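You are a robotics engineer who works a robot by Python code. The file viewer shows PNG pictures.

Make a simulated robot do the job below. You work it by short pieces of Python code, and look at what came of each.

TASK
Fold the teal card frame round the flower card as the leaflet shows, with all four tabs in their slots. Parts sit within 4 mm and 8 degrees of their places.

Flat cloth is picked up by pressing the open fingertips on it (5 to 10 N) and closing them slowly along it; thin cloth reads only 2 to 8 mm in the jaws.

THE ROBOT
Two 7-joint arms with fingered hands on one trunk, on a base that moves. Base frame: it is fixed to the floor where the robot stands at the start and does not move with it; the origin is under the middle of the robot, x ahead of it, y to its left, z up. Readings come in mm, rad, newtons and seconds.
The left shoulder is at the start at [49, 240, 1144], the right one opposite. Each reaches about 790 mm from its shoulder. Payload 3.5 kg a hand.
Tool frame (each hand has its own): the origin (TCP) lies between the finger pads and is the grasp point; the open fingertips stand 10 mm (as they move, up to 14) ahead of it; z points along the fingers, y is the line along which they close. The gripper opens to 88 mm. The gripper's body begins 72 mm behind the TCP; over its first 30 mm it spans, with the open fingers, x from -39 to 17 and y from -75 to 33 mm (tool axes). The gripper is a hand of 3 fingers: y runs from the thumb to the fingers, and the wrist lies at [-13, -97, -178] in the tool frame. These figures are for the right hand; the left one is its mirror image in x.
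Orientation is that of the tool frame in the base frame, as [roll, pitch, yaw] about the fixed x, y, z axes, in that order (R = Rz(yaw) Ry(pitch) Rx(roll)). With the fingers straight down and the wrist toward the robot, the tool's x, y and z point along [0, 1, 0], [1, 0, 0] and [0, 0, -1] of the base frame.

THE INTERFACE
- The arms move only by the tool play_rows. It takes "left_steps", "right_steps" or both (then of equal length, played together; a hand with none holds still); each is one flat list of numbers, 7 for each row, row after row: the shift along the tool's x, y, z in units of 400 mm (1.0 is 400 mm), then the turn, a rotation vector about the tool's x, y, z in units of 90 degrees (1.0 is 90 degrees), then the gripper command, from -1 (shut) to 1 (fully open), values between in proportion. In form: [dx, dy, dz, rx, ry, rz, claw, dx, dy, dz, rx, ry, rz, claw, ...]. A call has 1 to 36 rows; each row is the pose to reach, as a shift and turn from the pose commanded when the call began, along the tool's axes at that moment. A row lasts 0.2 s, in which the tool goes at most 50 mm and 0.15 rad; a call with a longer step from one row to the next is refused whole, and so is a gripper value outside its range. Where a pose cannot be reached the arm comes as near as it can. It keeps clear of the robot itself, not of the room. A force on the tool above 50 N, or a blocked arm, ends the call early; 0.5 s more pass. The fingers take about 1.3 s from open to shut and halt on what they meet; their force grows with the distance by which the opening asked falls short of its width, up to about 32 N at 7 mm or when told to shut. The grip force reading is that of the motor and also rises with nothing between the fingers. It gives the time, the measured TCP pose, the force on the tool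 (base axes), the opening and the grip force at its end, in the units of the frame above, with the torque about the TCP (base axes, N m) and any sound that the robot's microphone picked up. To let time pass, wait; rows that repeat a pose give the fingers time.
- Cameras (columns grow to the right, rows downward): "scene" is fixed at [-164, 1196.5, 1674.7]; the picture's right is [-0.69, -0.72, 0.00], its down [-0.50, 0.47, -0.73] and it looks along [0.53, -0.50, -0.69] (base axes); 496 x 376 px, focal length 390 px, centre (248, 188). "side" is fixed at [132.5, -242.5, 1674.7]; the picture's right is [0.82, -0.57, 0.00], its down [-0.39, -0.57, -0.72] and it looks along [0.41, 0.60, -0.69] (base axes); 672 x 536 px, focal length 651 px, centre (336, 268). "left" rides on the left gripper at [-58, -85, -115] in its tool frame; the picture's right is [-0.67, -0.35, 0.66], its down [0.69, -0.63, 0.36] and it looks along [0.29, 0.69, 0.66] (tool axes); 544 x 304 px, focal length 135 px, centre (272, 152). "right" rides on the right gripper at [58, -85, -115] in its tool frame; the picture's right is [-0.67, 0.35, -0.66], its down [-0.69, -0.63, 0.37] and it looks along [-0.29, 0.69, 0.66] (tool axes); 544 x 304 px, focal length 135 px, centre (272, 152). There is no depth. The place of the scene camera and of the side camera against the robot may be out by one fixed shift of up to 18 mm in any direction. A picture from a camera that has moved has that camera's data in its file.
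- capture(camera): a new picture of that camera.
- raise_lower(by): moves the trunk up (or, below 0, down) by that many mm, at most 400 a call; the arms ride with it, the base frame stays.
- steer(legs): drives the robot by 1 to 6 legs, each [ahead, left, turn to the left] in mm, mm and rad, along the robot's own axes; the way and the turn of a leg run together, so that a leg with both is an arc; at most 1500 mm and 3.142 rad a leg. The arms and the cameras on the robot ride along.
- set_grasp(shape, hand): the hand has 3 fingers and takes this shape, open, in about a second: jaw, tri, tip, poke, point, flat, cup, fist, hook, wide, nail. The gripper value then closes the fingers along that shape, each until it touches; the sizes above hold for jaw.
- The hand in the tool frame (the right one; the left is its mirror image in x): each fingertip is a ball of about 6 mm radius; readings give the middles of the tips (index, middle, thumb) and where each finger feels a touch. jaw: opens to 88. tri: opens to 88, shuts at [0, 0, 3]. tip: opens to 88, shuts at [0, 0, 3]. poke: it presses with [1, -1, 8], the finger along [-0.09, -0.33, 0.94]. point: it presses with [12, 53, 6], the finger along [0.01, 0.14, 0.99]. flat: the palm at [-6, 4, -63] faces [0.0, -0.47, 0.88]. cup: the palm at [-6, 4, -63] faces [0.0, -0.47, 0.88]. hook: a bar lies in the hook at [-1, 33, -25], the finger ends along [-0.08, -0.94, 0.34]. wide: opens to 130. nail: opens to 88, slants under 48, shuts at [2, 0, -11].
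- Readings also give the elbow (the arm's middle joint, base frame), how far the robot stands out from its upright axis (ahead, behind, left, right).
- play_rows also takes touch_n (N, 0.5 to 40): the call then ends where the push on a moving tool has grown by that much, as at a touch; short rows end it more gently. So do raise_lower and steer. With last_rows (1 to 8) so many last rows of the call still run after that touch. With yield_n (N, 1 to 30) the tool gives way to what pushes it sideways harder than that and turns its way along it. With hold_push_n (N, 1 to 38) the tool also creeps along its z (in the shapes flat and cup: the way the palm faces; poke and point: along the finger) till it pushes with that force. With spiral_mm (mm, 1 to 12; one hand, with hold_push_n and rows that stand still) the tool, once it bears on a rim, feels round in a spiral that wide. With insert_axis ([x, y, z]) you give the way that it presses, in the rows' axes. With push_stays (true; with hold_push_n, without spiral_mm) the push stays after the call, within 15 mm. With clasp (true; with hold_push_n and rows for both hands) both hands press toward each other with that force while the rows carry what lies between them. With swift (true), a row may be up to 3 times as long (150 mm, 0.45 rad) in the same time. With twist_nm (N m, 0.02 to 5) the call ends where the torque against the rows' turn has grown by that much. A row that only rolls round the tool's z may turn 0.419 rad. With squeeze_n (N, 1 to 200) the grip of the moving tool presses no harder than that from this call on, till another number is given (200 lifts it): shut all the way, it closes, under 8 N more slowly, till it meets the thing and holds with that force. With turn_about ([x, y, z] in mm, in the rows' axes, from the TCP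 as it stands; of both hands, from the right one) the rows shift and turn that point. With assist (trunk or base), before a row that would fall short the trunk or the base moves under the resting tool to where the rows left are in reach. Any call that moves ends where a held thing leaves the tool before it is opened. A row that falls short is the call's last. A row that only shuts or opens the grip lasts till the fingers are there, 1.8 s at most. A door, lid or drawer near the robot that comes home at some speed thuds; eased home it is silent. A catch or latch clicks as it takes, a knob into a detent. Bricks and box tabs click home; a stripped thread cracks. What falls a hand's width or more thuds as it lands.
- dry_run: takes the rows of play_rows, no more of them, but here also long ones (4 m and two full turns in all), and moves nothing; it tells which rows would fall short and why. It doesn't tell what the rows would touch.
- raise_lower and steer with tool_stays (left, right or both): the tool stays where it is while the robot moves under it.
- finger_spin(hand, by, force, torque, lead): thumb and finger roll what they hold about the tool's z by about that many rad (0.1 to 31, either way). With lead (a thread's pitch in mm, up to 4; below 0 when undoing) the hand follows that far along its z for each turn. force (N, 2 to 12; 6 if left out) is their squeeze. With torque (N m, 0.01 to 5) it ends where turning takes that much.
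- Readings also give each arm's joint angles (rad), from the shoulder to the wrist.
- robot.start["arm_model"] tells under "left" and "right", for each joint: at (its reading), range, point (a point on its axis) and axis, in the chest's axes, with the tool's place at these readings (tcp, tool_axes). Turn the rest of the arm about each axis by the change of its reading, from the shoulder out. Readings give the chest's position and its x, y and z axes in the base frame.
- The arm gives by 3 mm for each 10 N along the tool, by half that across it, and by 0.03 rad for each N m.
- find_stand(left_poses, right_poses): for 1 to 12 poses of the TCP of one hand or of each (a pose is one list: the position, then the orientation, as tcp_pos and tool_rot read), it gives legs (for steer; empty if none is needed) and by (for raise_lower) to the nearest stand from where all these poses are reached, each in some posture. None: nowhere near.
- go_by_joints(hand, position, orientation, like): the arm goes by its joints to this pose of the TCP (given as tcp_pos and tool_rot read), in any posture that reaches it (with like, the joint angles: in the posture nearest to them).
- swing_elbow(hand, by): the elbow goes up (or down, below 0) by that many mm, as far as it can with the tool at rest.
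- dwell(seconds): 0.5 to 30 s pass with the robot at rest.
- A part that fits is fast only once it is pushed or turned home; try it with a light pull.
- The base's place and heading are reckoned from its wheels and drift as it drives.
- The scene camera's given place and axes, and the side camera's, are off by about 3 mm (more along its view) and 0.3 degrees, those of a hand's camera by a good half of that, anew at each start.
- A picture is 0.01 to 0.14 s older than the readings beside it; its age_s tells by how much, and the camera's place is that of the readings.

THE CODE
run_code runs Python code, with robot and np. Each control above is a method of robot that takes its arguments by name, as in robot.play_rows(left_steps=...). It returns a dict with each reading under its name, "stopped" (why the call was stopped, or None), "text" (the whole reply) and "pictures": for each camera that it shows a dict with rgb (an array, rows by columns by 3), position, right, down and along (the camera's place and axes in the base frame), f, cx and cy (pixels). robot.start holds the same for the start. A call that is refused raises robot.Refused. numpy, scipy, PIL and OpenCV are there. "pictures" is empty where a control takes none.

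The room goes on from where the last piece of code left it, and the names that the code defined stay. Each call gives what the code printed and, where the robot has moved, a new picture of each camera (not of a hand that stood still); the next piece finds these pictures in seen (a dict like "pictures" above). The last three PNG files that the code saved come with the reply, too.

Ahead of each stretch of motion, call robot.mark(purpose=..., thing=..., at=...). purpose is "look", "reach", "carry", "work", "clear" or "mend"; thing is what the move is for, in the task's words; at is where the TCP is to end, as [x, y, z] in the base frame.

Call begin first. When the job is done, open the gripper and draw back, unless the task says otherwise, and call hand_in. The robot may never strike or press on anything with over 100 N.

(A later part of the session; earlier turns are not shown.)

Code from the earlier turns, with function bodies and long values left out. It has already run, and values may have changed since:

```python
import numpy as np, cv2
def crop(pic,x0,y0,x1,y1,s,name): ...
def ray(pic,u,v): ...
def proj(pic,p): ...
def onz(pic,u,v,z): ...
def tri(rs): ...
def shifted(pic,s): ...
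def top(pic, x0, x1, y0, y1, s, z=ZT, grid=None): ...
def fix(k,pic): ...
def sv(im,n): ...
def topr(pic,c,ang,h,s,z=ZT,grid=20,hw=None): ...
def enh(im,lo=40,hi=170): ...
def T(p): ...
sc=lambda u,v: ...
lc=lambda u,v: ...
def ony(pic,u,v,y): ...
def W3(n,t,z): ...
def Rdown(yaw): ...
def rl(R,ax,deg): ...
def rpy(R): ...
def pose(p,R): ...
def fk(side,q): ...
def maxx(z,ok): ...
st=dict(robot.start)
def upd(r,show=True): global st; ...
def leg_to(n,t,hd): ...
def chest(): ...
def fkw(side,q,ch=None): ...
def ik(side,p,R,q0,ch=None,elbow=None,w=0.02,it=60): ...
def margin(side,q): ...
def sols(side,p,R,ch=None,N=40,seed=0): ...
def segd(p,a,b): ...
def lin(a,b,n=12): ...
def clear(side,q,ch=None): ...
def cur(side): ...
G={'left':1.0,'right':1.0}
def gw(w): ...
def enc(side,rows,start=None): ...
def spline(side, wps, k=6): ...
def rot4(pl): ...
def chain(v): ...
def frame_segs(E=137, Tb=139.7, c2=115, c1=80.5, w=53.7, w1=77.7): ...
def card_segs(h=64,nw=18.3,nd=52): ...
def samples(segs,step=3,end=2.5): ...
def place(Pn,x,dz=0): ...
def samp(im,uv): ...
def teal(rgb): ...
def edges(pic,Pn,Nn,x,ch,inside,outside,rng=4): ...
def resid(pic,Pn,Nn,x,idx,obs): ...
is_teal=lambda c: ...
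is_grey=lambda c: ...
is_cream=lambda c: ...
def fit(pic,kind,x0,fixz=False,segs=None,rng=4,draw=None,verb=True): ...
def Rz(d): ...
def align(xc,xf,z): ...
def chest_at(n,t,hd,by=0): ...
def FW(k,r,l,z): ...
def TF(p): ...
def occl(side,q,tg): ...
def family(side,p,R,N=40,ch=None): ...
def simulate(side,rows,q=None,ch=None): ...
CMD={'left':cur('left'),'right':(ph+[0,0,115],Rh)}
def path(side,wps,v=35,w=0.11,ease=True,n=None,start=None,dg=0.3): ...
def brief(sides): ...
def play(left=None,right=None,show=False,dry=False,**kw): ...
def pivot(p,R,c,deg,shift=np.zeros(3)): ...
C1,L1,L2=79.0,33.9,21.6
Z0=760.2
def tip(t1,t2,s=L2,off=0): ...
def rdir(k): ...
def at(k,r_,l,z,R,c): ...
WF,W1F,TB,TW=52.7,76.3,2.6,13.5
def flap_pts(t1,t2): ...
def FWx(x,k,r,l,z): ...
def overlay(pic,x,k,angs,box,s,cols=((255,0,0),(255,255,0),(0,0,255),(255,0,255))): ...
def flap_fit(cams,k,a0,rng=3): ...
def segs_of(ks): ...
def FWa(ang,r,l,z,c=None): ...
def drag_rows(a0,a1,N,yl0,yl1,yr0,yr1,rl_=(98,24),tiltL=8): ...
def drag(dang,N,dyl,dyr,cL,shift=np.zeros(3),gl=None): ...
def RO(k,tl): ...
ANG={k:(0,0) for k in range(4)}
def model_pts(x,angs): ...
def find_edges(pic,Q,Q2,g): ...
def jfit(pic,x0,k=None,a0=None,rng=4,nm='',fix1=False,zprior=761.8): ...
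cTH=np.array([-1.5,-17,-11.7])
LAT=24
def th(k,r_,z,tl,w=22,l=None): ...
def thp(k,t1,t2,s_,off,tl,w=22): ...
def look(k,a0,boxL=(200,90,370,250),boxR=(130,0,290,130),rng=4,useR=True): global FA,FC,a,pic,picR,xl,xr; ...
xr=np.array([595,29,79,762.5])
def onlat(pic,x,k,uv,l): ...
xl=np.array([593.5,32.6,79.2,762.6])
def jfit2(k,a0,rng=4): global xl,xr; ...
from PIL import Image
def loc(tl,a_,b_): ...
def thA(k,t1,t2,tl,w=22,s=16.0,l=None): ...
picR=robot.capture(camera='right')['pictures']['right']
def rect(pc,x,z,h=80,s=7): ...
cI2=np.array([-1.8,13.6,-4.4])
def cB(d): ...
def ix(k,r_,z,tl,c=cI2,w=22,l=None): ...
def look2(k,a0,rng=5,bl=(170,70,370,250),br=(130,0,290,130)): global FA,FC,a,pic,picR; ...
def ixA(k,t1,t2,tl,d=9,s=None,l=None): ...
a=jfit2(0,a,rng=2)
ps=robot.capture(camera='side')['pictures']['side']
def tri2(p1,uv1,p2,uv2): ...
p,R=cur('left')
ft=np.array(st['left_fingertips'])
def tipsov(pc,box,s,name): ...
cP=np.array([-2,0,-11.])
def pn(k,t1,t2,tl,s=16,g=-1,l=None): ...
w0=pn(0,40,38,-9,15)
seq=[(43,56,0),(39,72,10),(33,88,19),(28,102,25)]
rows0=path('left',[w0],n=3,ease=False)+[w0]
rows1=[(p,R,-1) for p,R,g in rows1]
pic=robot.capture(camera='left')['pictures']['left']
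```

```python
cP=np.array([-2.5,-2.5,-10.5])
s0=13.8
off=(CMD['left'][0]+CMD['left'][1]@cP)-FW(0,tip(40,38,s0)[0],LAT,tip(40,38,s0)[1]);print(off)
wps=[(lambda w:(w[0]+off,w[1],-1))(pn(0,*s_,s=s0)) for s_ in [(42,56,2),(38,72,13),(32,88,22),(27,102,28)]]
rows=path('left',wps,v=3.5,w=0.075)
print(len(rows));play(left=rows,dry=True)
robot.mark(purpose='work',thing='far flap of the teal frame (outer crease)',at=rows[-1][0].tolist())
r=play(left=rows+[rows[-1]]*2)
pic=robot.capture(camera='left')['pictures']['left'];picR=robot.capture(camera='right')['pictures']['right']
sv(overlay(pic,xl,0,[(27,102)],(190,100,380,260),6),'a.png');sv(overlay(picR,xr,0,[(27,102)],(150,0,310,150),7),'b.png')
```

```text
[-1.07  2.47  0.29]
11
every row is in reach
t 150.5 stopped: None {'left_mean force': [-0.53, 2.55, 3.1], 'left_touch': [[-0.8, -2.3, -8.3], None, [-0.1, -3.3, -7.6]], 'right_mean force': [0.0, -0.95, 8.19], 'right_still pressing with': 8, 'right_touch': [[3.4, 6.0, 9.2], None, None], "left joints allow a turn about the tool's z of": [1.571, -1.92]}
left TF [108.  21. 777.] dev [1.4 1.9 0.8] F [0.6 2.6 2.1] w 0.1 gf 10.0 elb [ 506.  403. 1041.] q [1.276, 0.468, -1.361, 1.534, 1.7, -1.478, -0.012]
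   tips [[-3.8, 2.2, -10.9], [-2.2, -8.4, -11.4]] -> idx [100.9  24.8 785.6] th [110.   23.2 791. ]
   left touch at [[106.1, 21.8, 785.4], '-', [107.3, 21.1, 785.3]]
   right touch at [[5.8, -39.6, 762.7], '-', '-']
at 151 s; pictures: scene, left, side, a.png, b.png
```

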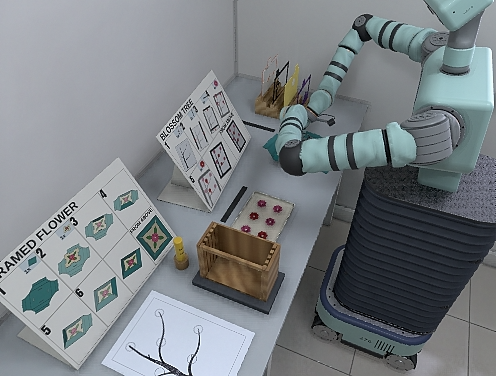

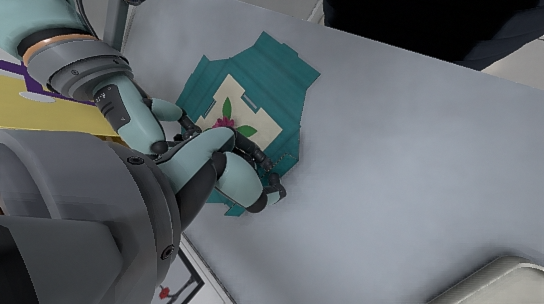

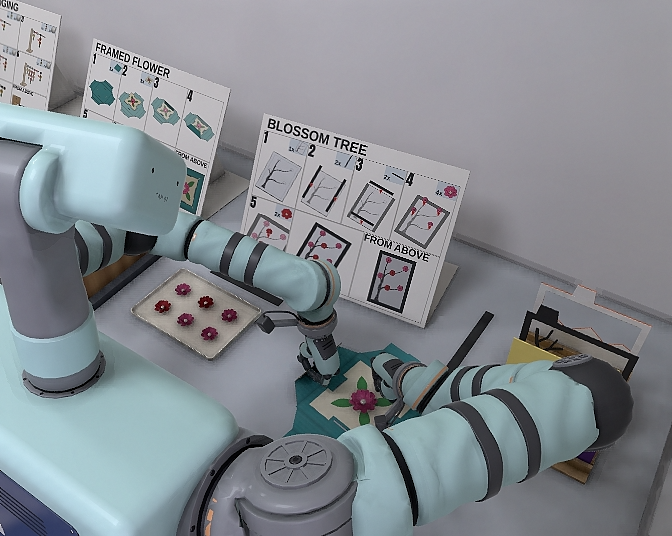

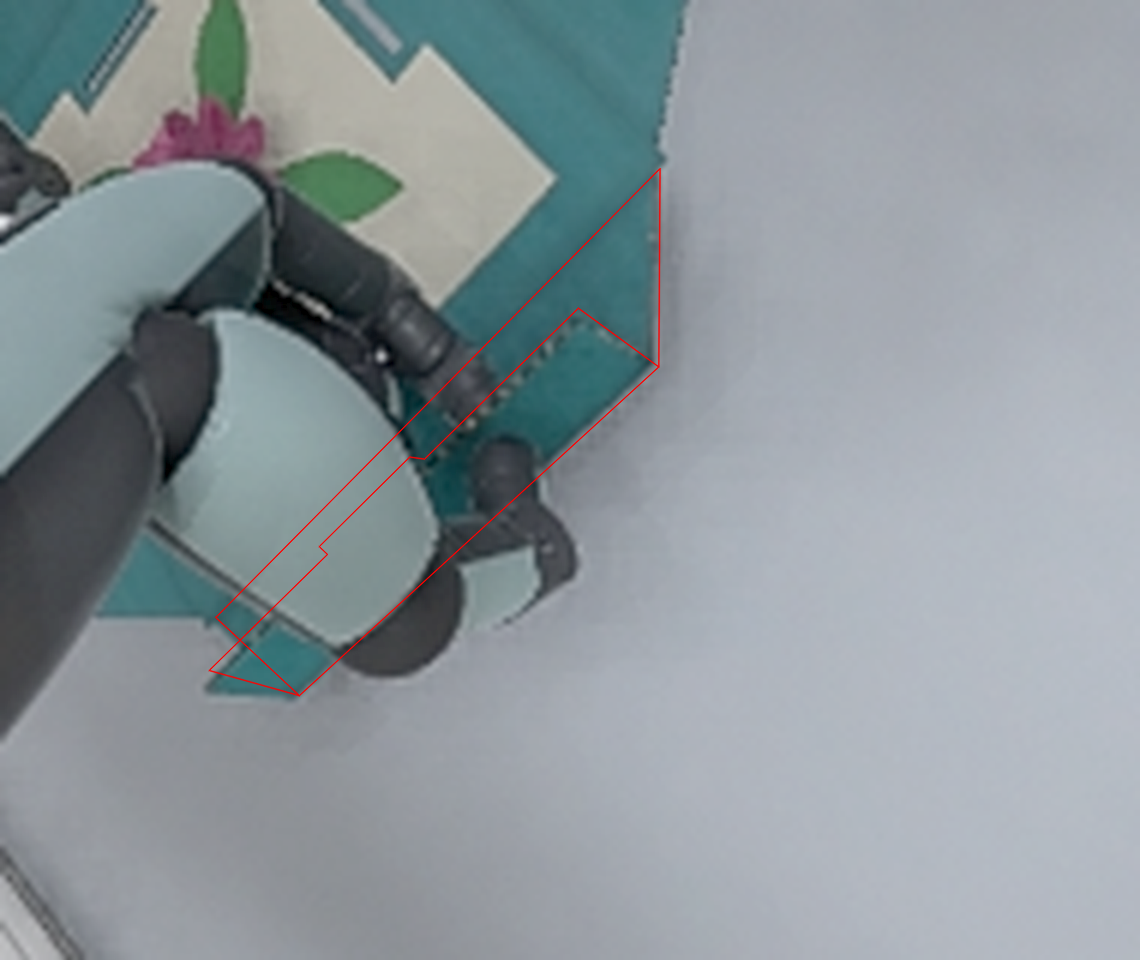

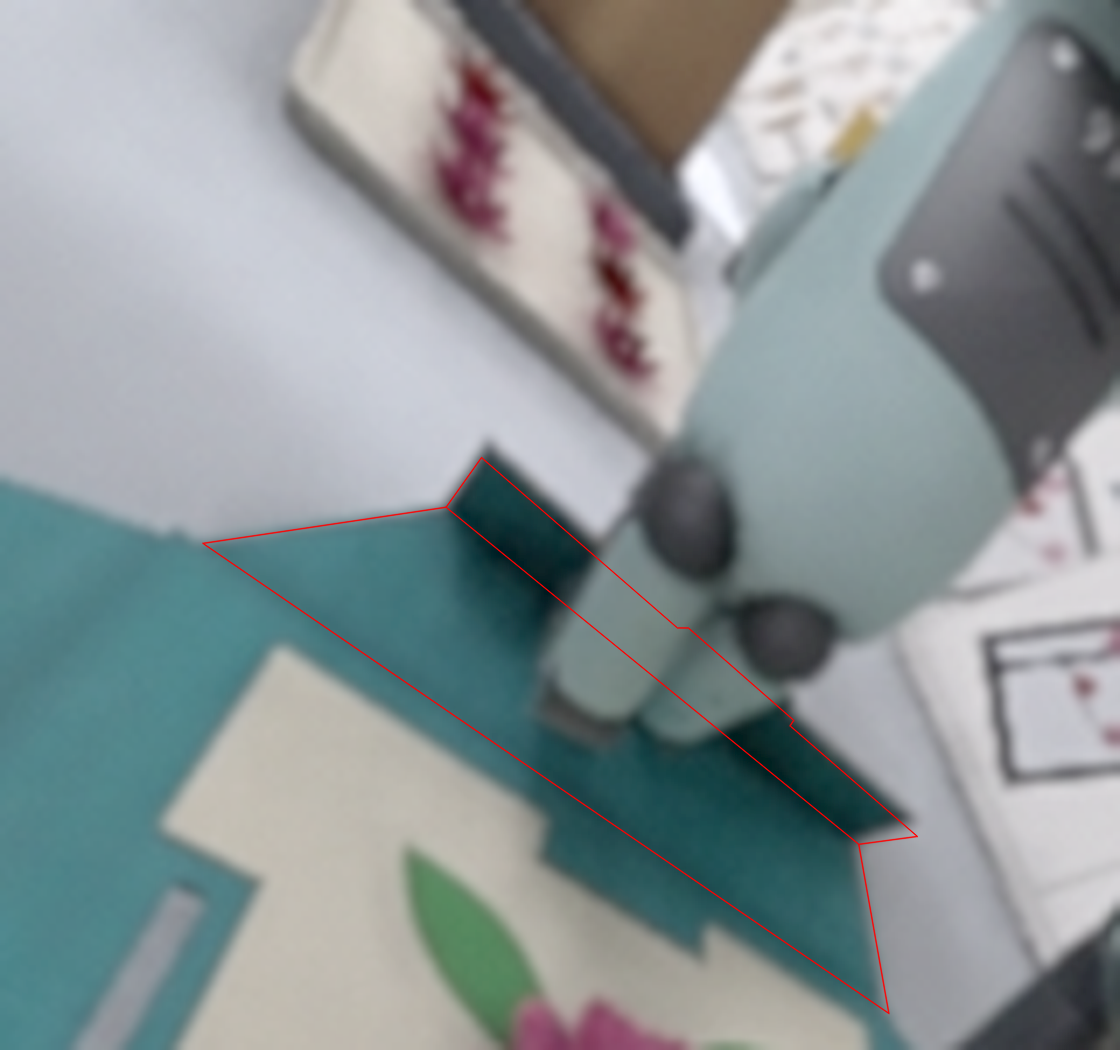

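```python
w1=th(0,111.5,798,14)
rows0=path('left',[w1],n=4,ease=False)
seq=[(40,73,13),(46,82,12),(48,93,11),(42,110,10),(32,130,10),(26,144,10),(23,153,10)]
wps=[]
for s_ in seq:
    r_,q=thA(0,*s_,s=15.5);wps.append(r_);print(s_,q.round(1))
Gs=G['left'];G['left']=gw(22)
rows1=path('left',wps,v=3.2,w=0.06,start=w1[:2]);G['left']=Gs
rows=rows0+rows1;print(len(rows),[round(g,2) for p,R,g in rows0])
robot.mark(purpose='work',thing='far flap of the teal frame (outer crease)',at=rows[-1][0].tolist())
r=play(left=rows+[rows[-1]]*2,squeeze_n=6)
pic=robot.capture(camera='left')['pictures']['left'];picR=robot.capture(camera='right')['pictures']['right']
sv(overlay(pic,xl,0,[(23,153)],(190,100,380,260),6),'a.png');sv(overlay(picR,xr,0,[(23,153)],(150,0,310,150),7),'b.png')
```

```text
(40, 73, 13) [102.8 804.9]
(46, 82, 12) [ 96.3 805.5]
(48, 93, 11) [ 92.9 804. ]
(42, 110, 10) [ 93.8 799. ]
(32, 130, 10) [ 96.2 791.8]
(26, 144, 10) [ 97.3 786.7]
(23, 153, 10) [ 97.7 783.5]
20 [-0.88, -0.75, -0.62, -0.5]
t 155.0 stopped: None {'left_mean force': [-0.37, 0.85, 1.82], 'left_touch': [None, None, [0.7, -11.9, -4.5]], 'right_mean force': [-0.08, -0.01, 8.11], 'right_still pressing with': 8, 'right_touch': [[3.3, 6.4, 8.6], None, None], "left joints allow a turn about the tool's z of": [2.269, -2.443]}
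left TF [ 82.1  22.4 769.1] dev [-0.1 -0.8  0.1] F [-0.8 -0.3  0.8] w 22.2 gf 0.1 elb [ 480.  431. 1009.] q [1.112, 0.522, -1.213, 1.553, 1.695, -1.251, -0.278]
   tips [[-1.8, 16.7, -11.5], [-1.7, -17.2, -11.0]] -> idx [ 63.6  24.3 777.4] th [ 97.   24.2 783. ]
   left touch at ['-', '-', [93.0, 21.7, 775.7]]
   right touch at [[6.1, -39.8, 763.4], '-', '-']
at 155 s; pictures: scene, left, side, a.png, b.png
```

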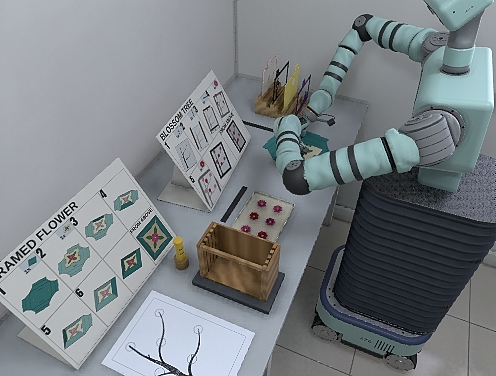

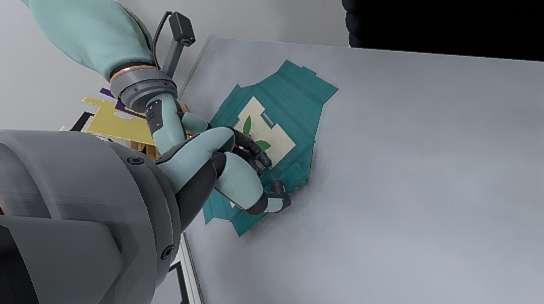

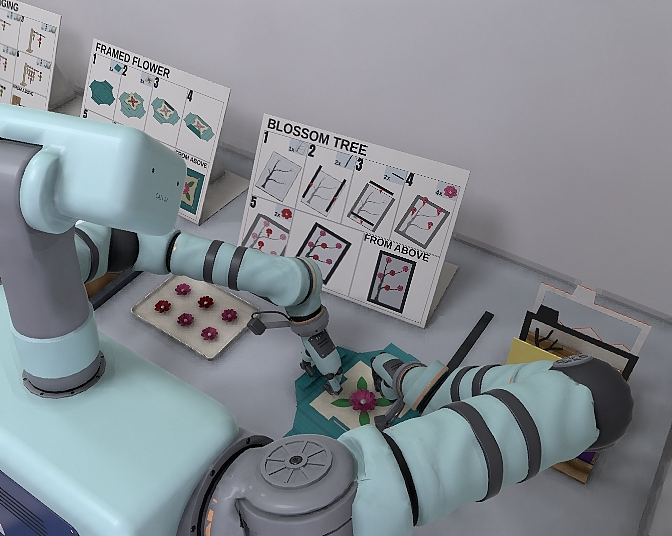

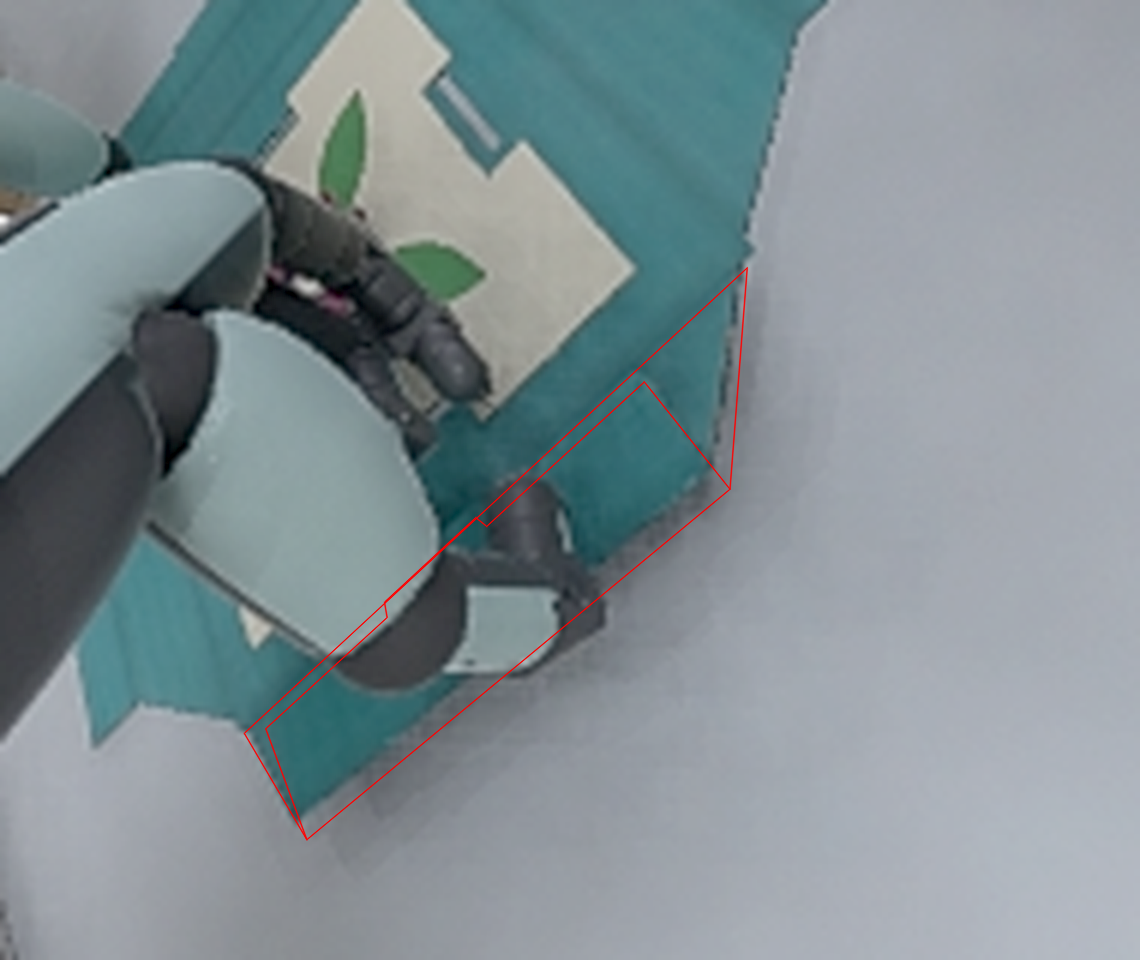

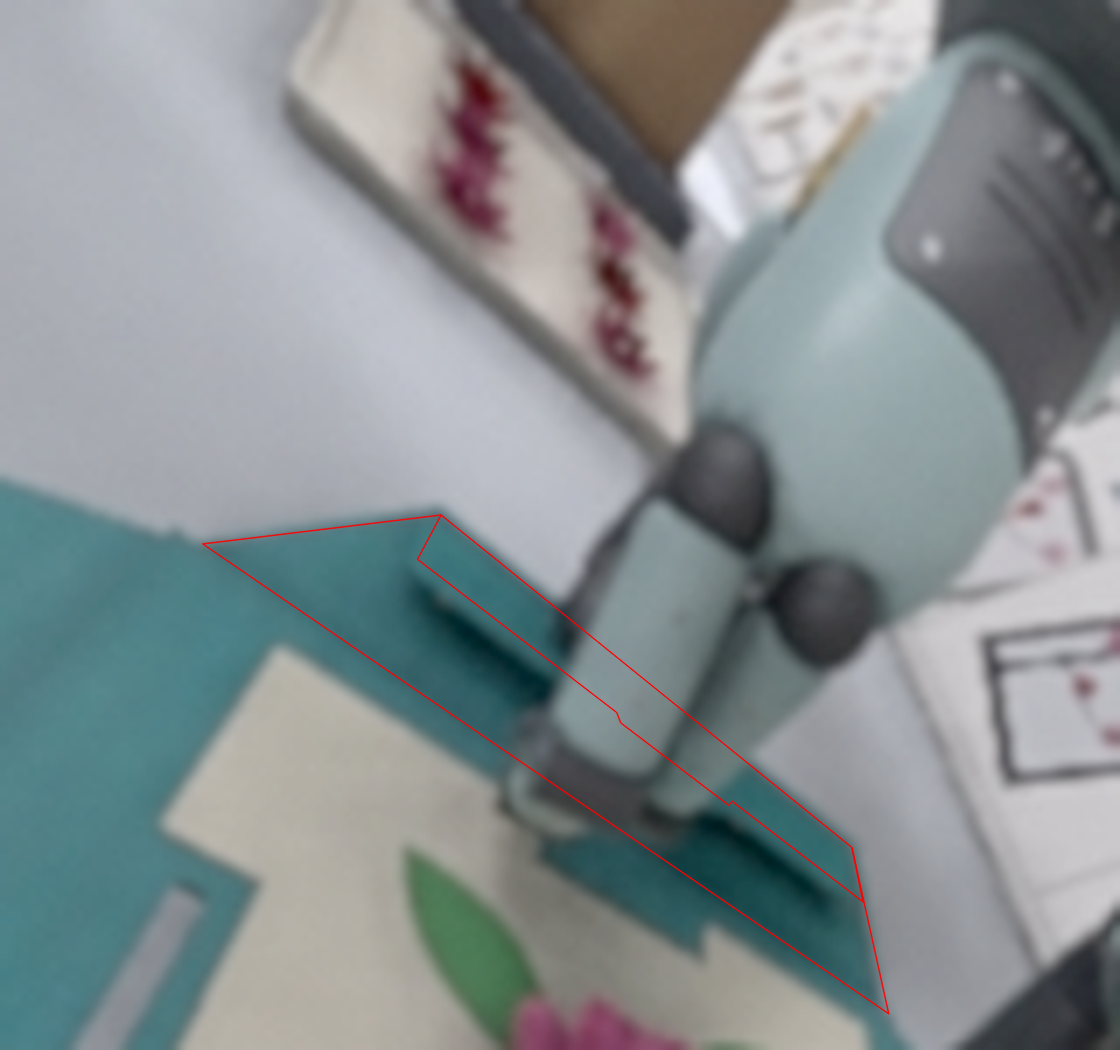

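```python
STORE=[('L',pic),('R',picR)]
er=rdir(0);el=rdir(1);print(er,el)
p,R=cur('right');print(p-CMD['right'][0])
CMD['right']=(p+R[:,2]*0.0,CMD['right'][1])
def cardoff(pc,x,k=0):
    c=fit(pc,'card',np.r_[x[:3],x[3]+1.4],fixz=True,verb=False);an=np.radians(x[2]);d=c[:2]-x[:2]
    o=np.array([d[0]*np.cos(an)+d[1]*np.sin(an),-d[0]*np.sin(an)+d[1]*np.cos(an),c[2]-x[2]]);print('card offset (flap0 r,l,deg)',o);return o
tg=CMD['right'][0]-4.0*er+3.0*el
rows=path('right',[(tg,CMD['right'][1],1)],n=4,ease=False)
robot.mark(purpose='mend',thing='flower card (recentre on the frame)',at=tg.tolist())
r=play(right=rows+[rows[-1]],hold_push_n=7,push_stays=True)
picR=robot.capture(camera='right')['pictures']['right']
ANG[0]=(23,155)
v=jfit(picR,xr,0,(23,155),nm='R',rng=5);xr=v[:4];cardoff(picR,xr)
sv(rect(picR,xr,xr[3]+.7),'a.png')
```

```text
[-0.22  0.98  0.  ] [-0.98 -0.22  0.  ]
[ 0.11 -0.54  3.58]
t 156.7 stopped: None {'left_touch': [None, None, [2.1, -13.2, -4.9]], 'right_still pressing with': 7, 'right_touch': [[2.7, 5.1, 7.8], None, None], "right joints allow a turn about the tool's z of": [2.443, -4.887]}
right TF [ -7.2 -36.2 769.1] dev [-0.9 -1.   1.9] F [0.1 1.9 5.8] w 0.0 gf 0.0 elb [ 486. -280. 1137.] q [1.477, 0.953, -2.028, 1.836, -0.435, -0.295, 2.087]
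   tips [[1.4, 2.4, 2.7], [5.9, -1.6, -34.7]] -> idx [ -4.  -36.1 767. ] th [-13.  -27.2 802.6]
   left touch at ['-', '-', [94.3, 20.3, 776.2]]
   right touch at [[-0.0, -36.3, 762.5], '-', '-']
R pose [592.29  29.2   79.85 761.61] angles [ 22.3  151.73] tip [ 88.88 775.31] n [24 23  8 24] rms px 0.22
card [592.37  29.13  80.36 763.01] n 76 rms 0.5
card offset (flap0 r,l,deg) [-0.05 -0.09  0.52]
at 157 s; pictures: scene, right, side, a.png
```

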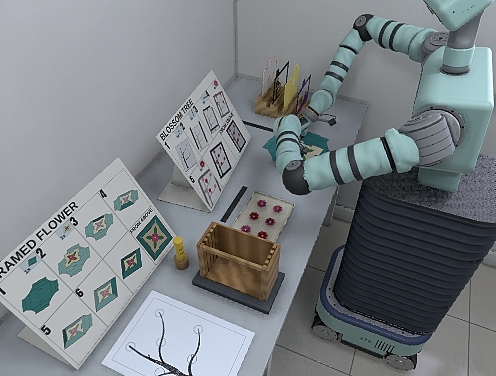

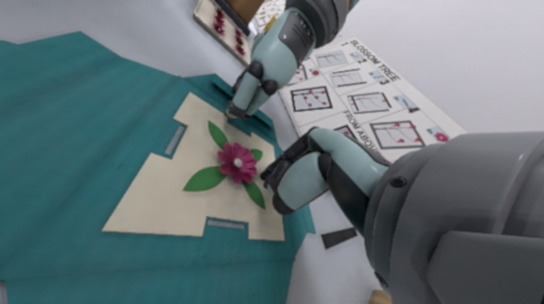

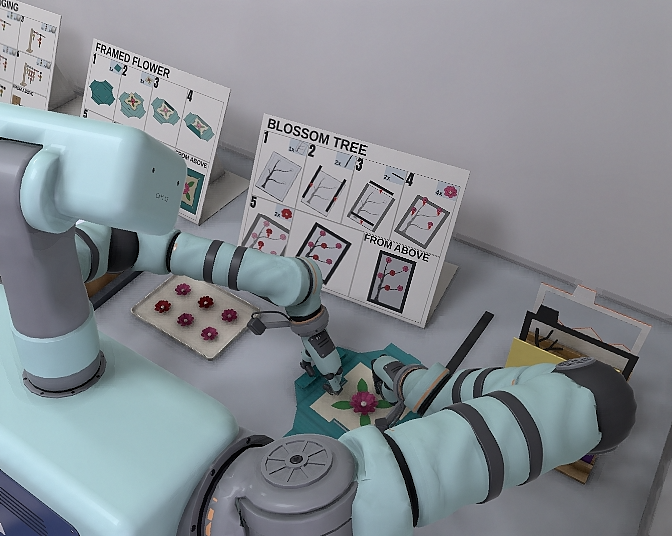

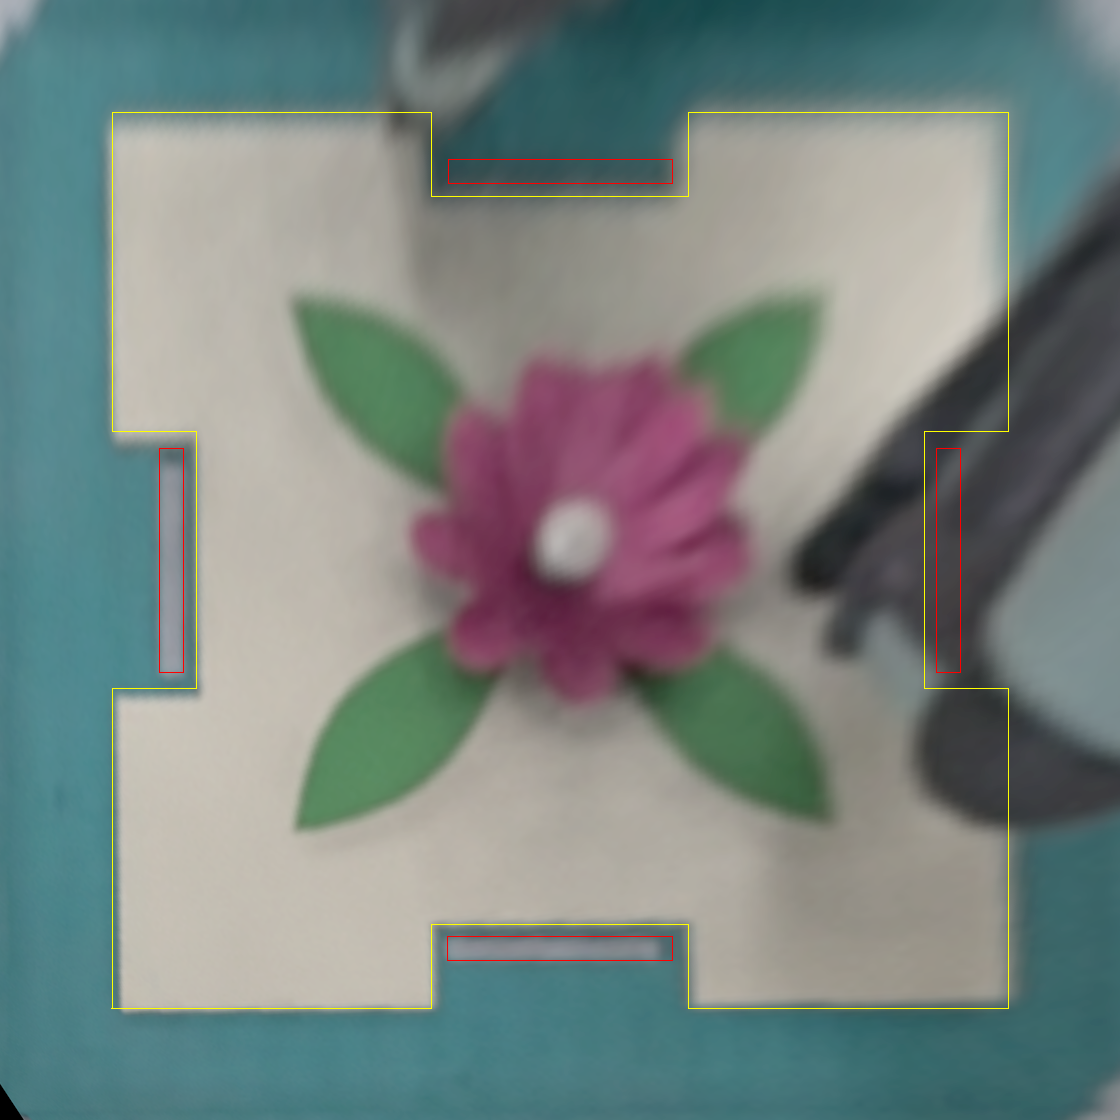

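```python
v=jfit(pic,xl,0,(23,153),nm='L',rng=5,zprior=762);xl=v[:4]
FC=(xl[:2]+xr[:2])/2;FA=(xl[2]+xr[2])/2;print(FC,FA)
wps=[th(0,102,798,9,w=26),th(0,115,794,6,w=30),th(0,119,779,2,w=30),th(0,112.5,773,1,w=30)]
rows=path('left',spline('left',wps),v=8,w=0.06,dg=9)
gs=[gw(26),gw(30)]
rows=[(p,R,gw(22) if i<1 else gw(26) if i<3 else gw(30)) for i,(p,R,g) in enumerate(rows)]
for p,R,g in rows:
    w_=(g+1)*44;print(TF(p+R@np.array([-1.5,(w_+12.3)/2,-11])).round(1),TF(p+R@np.array([-1.5,-(w_+12.3)/2,-11.7])).round(1))
robot.mark(purpose='reach',thing='ridge of the far flap',at=rows[-1][0].tolist())
r=play(left=rows)
look2(0,(36,130),bl=(190,90,390,270),br=(150,0,310,150))
```

```text
L pose [591.69  29.34  80.05 760.84] angles [ 27.68 139.06] tip [ 87.99 780.9 ] n [23 52 37 19] rms px 0.2
[591.99  29.27] 79.94971207705086
[ 65.7  24.5 779.3] [ 99.4  24.4 785.9]
[ 63.7  24.3 784. ] [101.4  24.2 791.1]
[ 67.   24.  790.2] [104.8  24.  796.4]
[ 71.6  24.  788.1] [113.6  24.  793.3]
[ 74.9  24.  782.7] [117.1  24.  786.3]
[ 75.2  24.  776.4] [117.4  24.  778.6]
[ 72.1  24.  773. ] [114.3  24.  774.7]
[ 70.2  24.  771.6] [112.5  24.  773. ]
t 158.8 stopped: None {'left_touch': [None, [9.1, 4.4, -18.8], None], 'right_still pressing with': 7, 'right_touch': [[3.0, 4.9, 8.2], None, None], "left joints allow a turn about the tool's z of": [3.665, -2.443]}
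left TF [ 90.3  22.6 761.6] dev [-0.3 -1.2  0.7] F [-0.1  1.   1. ] w 30.5 gf 0.1 elb [459. 449. 988.] q [1.002, 0.56, -1.122, 1.534, 1.77, -1.155, -0.492]
   tips [[-0.8, 21.4, -11.0], [-0.9, -22.6, -10.3]] -> idx [ 68.7  23.3 772.3] th [112.7  23.5 772.2]
   left touch at ['-', [85.7, 13.4, 780.3], '-']
   right touch at [[1.5, -35.3, 762.1], '-', '-']
L [590.82  27.83  79.88 762.06] R [592.21  29.06  79.9  761.55] angles [ 31.4  124.04] tip [ 88.29 786.84] n [[14, 52, 35, 15], [40, 23, 8, 24]] rms 0.39
L [590.83  27.81  79.88 762.06] R [592.21  29.06  79.9  761.55] angles [ 31.51 124.03] tip [ 88.24 786.86] n [[13, 52, 35, 15], [40, 23, 8, 24]] rms 0.39
at 159 s; pictures: scene, left, side, a.png, b.png
```

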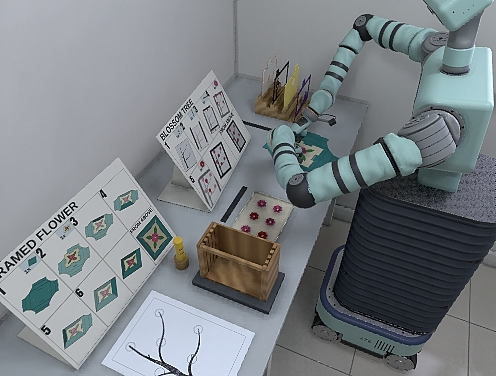

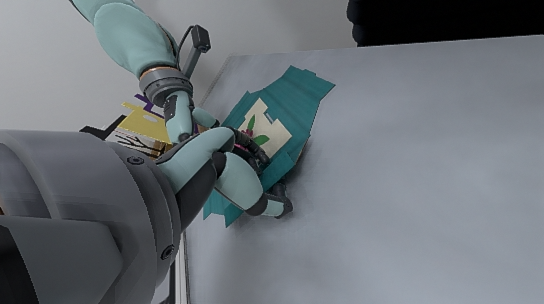

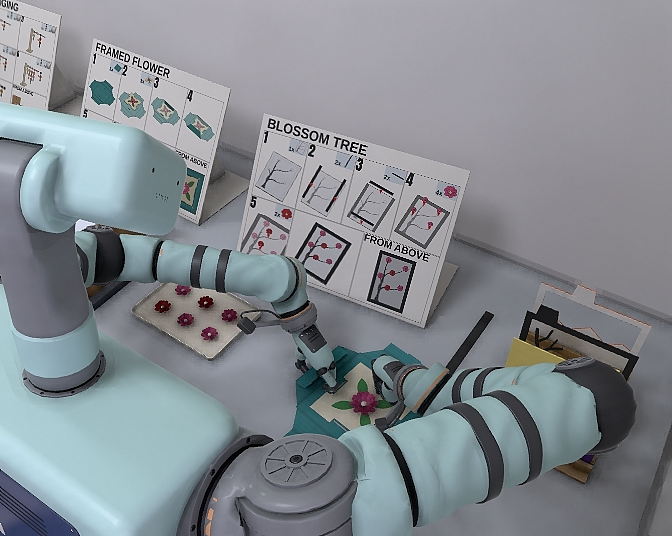

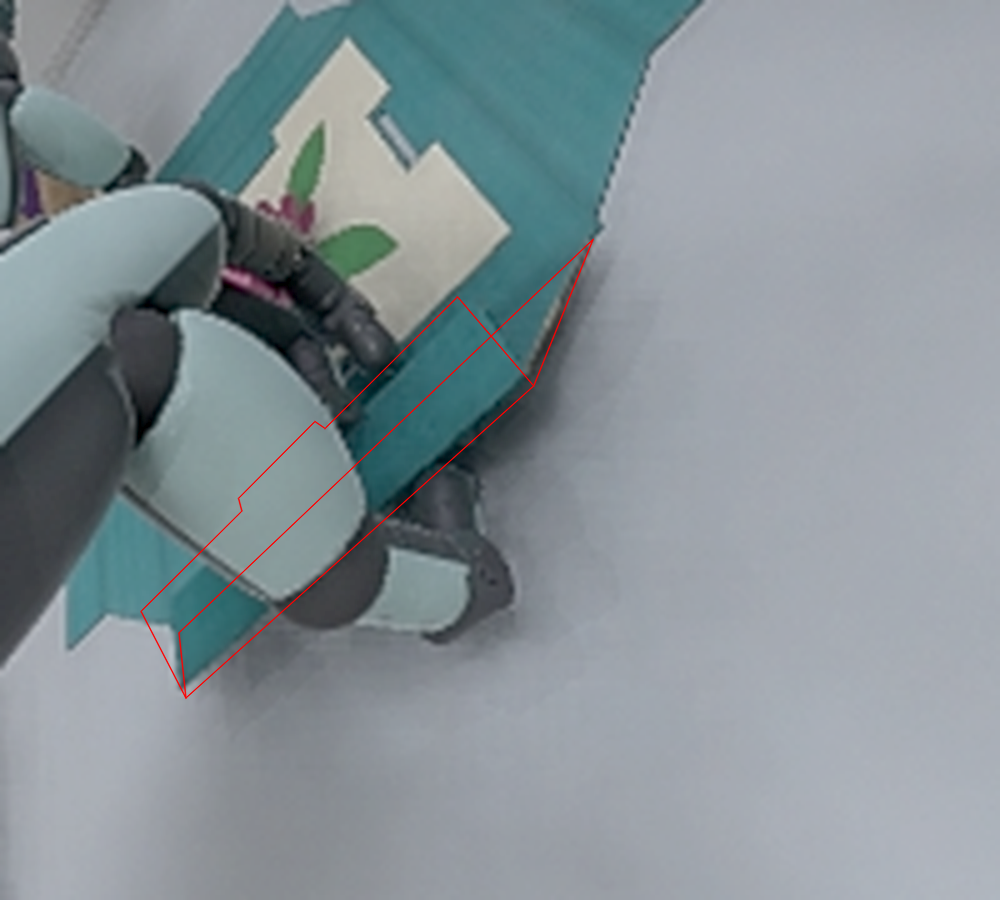

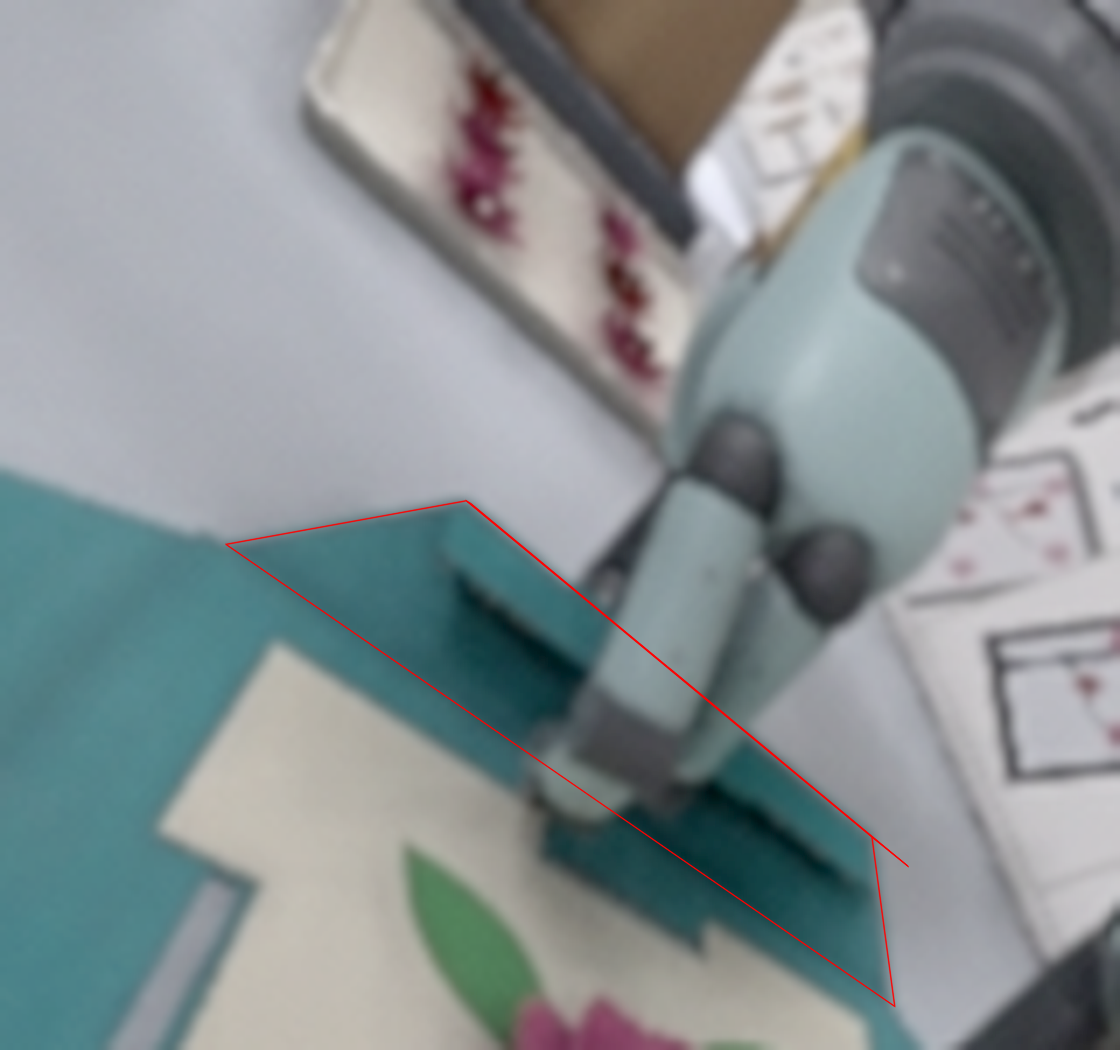

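```python
FC=(xl[:2]+xr[:2])/2;FA=(xl[2]+xr[2])/2;print(FC,FA)
def thB(k,t1,s1,tl,w=22,l=None):
    t=np.radians(t1);nrm=np.array([np.sin(t),-np.cos(t)]);nl=loc(tl,4.6,7.2)
    off=max(6.0,-(nl@nrm))+0.8
    q=np.array([C1+s1*np.cos(t),Z0+s1*np.sin(t)])+off*nrm
    return th(k,q[0],q[1],tl,w,l),q
seq=[(33,31.5,-1,30),(45,30.5,-3,30),(58,29.3,-3,26),(72,28,-1,26),(86,27,2,22),(100,26,5,22),(112,25.5,7,22),(122,25.5,8,22)]
wps=[]
for s_ in seq:
    r_,q=thB(0,*s_);wps.append(r_);print(s_,q.round(1))
rows=path('left',wps,v=4.5,w=0.06,dg=9)
def quant(rows,c_of,steps):
    # keep the thumb on its way while the opening changes only in whole steps
    out=[]
    for p,R,g in rows:
        w_=(g+1)*44;wq=min(steps,key=lambda s:abs(s-w_));out.append((p+R@(c_of(w_)-c_of(wq)),R,gw(wq)))
    return out
cthw=lambda w:np.array([-1.5,-(w+12.3)/2,-11.7])
rows=quant(rows,cthw,[30,26,22]);print(len(rows))
robot.mark(purpose='work',thing='far flap of the teal frame (inner crease)',at=rows[-1][0].tolist())
r=play(left=rows+[rows[-1]]*2)
pic=robot.capture(camera='left')['pictures']['left'];picR=robot.capture(camera='right')['pictures']['right']
sv(overlay(pic,xl,0,[(122,130)],(190,100,380,260),6),'a.png');sv(overlay(picR,xr,0,[(122,130)],(160,40,300,170),8),'b.png')
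```

```text
[591.52  28.44] 79.88826327068837
(33, 31.5, -1, 30) [109.1 771.7]
(45, 30.5, -3, 30) [105.4 777. ]
(58, 29.3, -3, 26) [100.3 781.4]
(72, 28, -1, 26) [ 94.1 784.7]
(86, 27, 2, 22) [ 87.7 786.7]
(100, 26, 5, 22) [ 81.2 787. ]
(112, 25.5, 7, 22) [ 76.  786.5]
(122, 25.5, 8, 22) [ 72.2 786. ]
12
t 162.1 stopped: None {'left_mean force': [-0.53, 2.32, 0.24], 'left_touch': [None, None, [1.5, -14.8, -3.6]], 'right_mean force': [0.84, -1.64, 7.44], 'right_still pressing with': 7, 'right_touch': [[2.6, 4.9, 8.6], None, None], "left joints allow a turn about the tool's z of": [1.92, -2.269]}
left TF [ 55.3  22.9 772.6] dev [-0.7 -1.5  0.5] F [0.4 2.2 0.4] w 22.8 gf 0.1 elb [ 481.  415. 1008.] q [1.124, 0.459, -1.213, 1.518, 1.686, -1.227, -0.262]
   tips [[-2.4, 17.5, -10.1], [-2.5, -18.9, -11.4]] -> idx [ 36.5  25.2 780.1] th [ 72.4  25.4 786.6]
   left touch at ['-', '-', [69.4, 21.4, 778.3]]
   right touch at [[1.8, -35.8, 761.8], '-', '-']
at 162 s; pictures: scene, left, side, a.png, b.png
```

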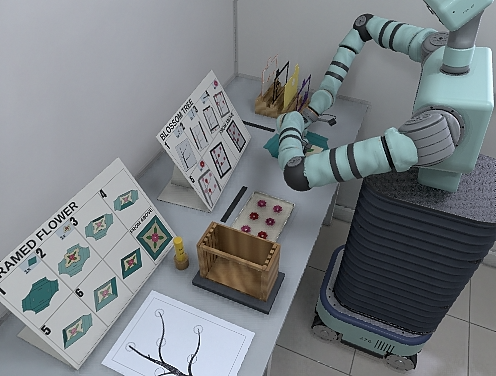

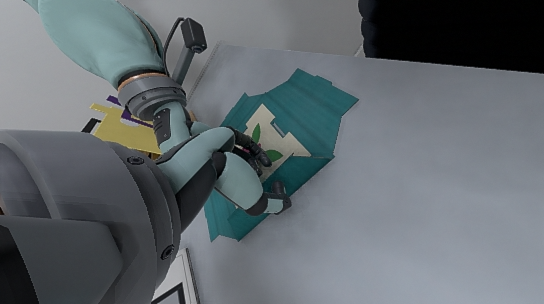

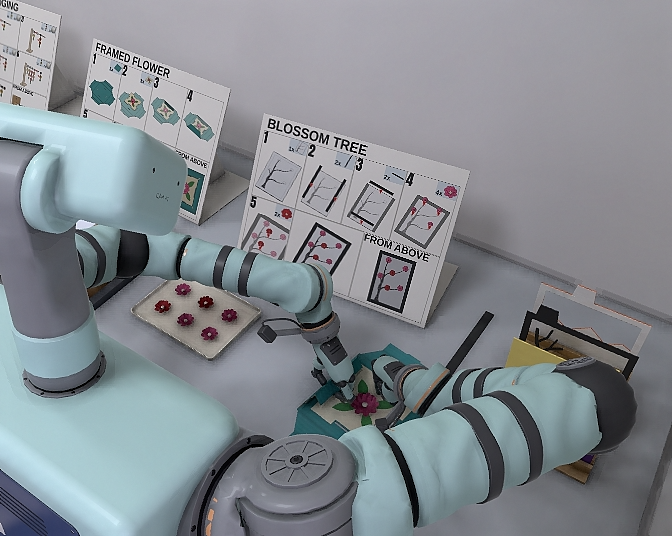

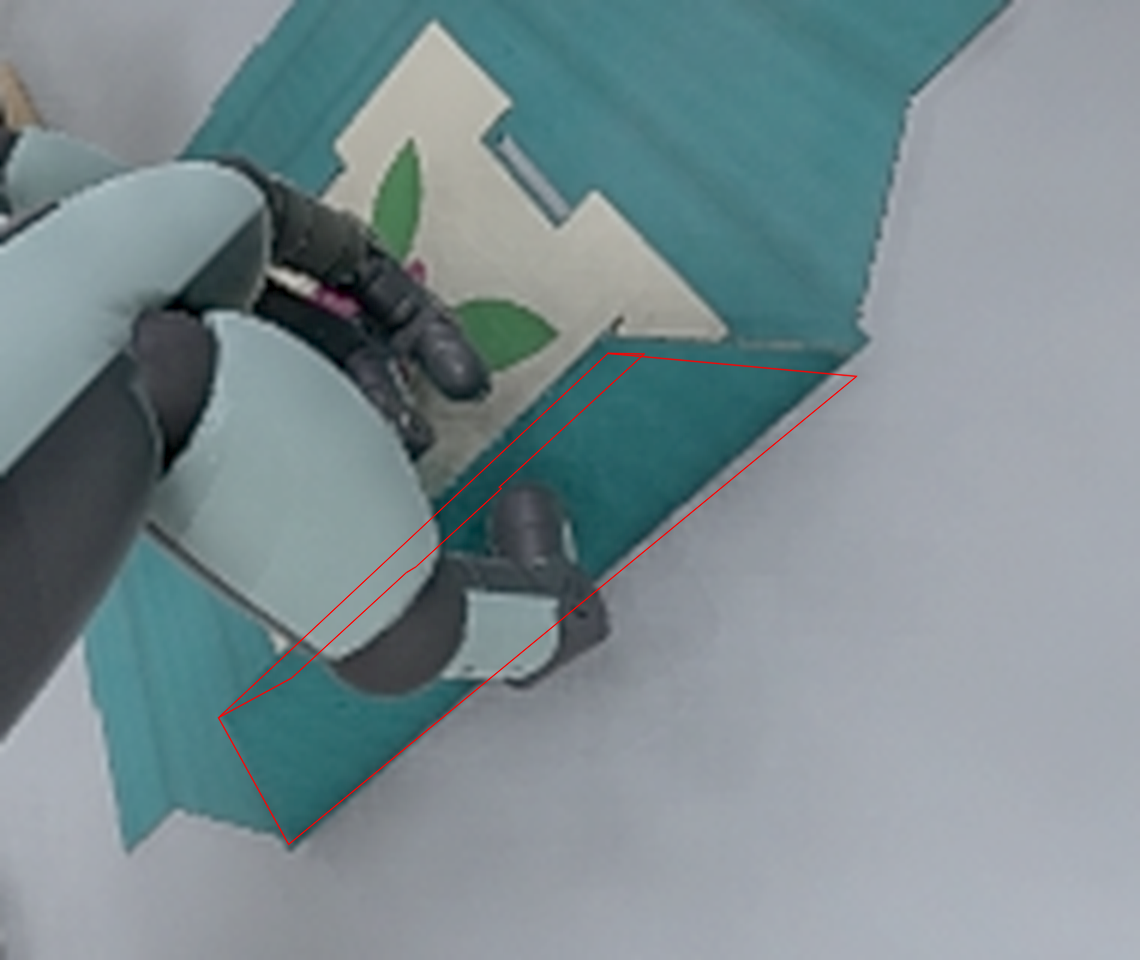

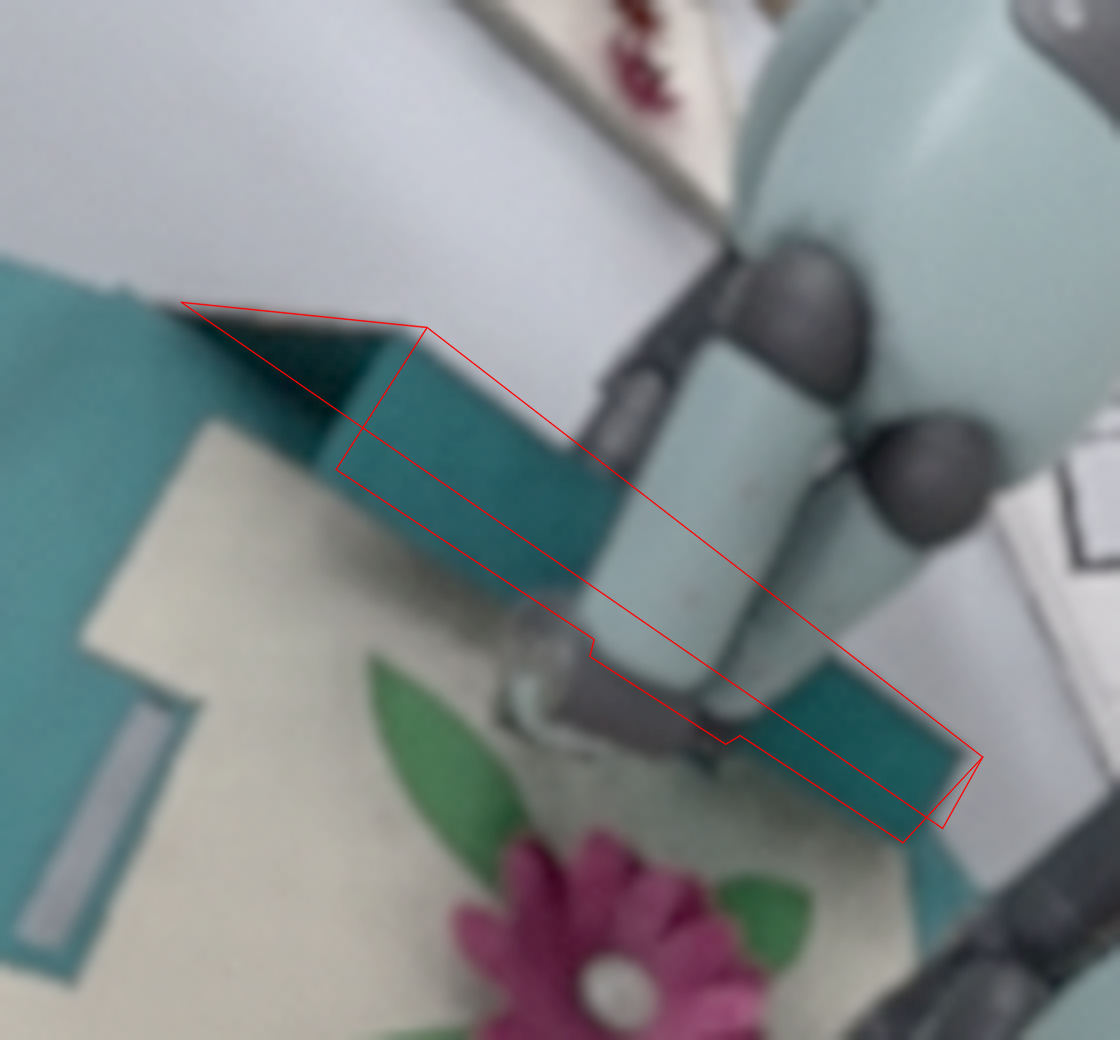

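```python
xl[:3]+=[0.5,-2,2];xr[:3]+=[0.5,-2,2]
a=jfit2(0,np.array((120,130.)),rng=5);a=jfit2(0,a,rng=2)
v=jfit(picR,xr,0,a,nm='R',rng=2);v=jfit(pic,xl,0,a,nm='L',rng=2,zprior=761.5)
cardoff(picR,xr);cardoff(pic,xl)
sv(overlay(pic,xl,0,[a],(230,110,350,240),9),'a.png');sv(overlay(picR,xr,0,[a],(170,60,290,160),10),'b.png');sv(rect(picR,xr,xr[3]+.7),'c.png')
print('tab tip',tip(*a,L2+TB))
```

```text
L [590.23  27.36  81.46 762.42] R [591.28  26.98  81.34 761.61] angles [122.75 129.76] tip [ 54.17 768.11] n [[28, 52, 32, 27], [16, 23, 7, 25]] rms 0.32
L [590.23  27.36  81.46 762.42] R [591.28  26.98  81.34 761.61] angles [122.75 129.77] tip [ 54.17 768.11] n [[28, 52, 32, 27], [16, 23, 7, 25]] rms 0.32
R pose [591.27  27.01  81.35 761.59] angles [122.66 115.4 ] tip [ 49.28 770.41] n [17 23  7 25] rms px 0.33
L pose [590.21  27.35  81.47 762.4 ] angles [122.5  130.16] tip [ 54.35 768.17] n [28 52 32 27] rms px 0.32
card [591.28  26.72  81.76 763.01] n 72 rms 0.45
card offset (flap0 r,l,deg) [-0.26 -0.04  0.41]
card [590.4   26.77  81.87 763.82] n 34 rms 0.23
card offset (flap0 r,l,deg) [-0.56 -0.26  0.41]
tab tip [ 53.39 765.63]
at 162 s; pictures: a.png, b.png, c.png
```

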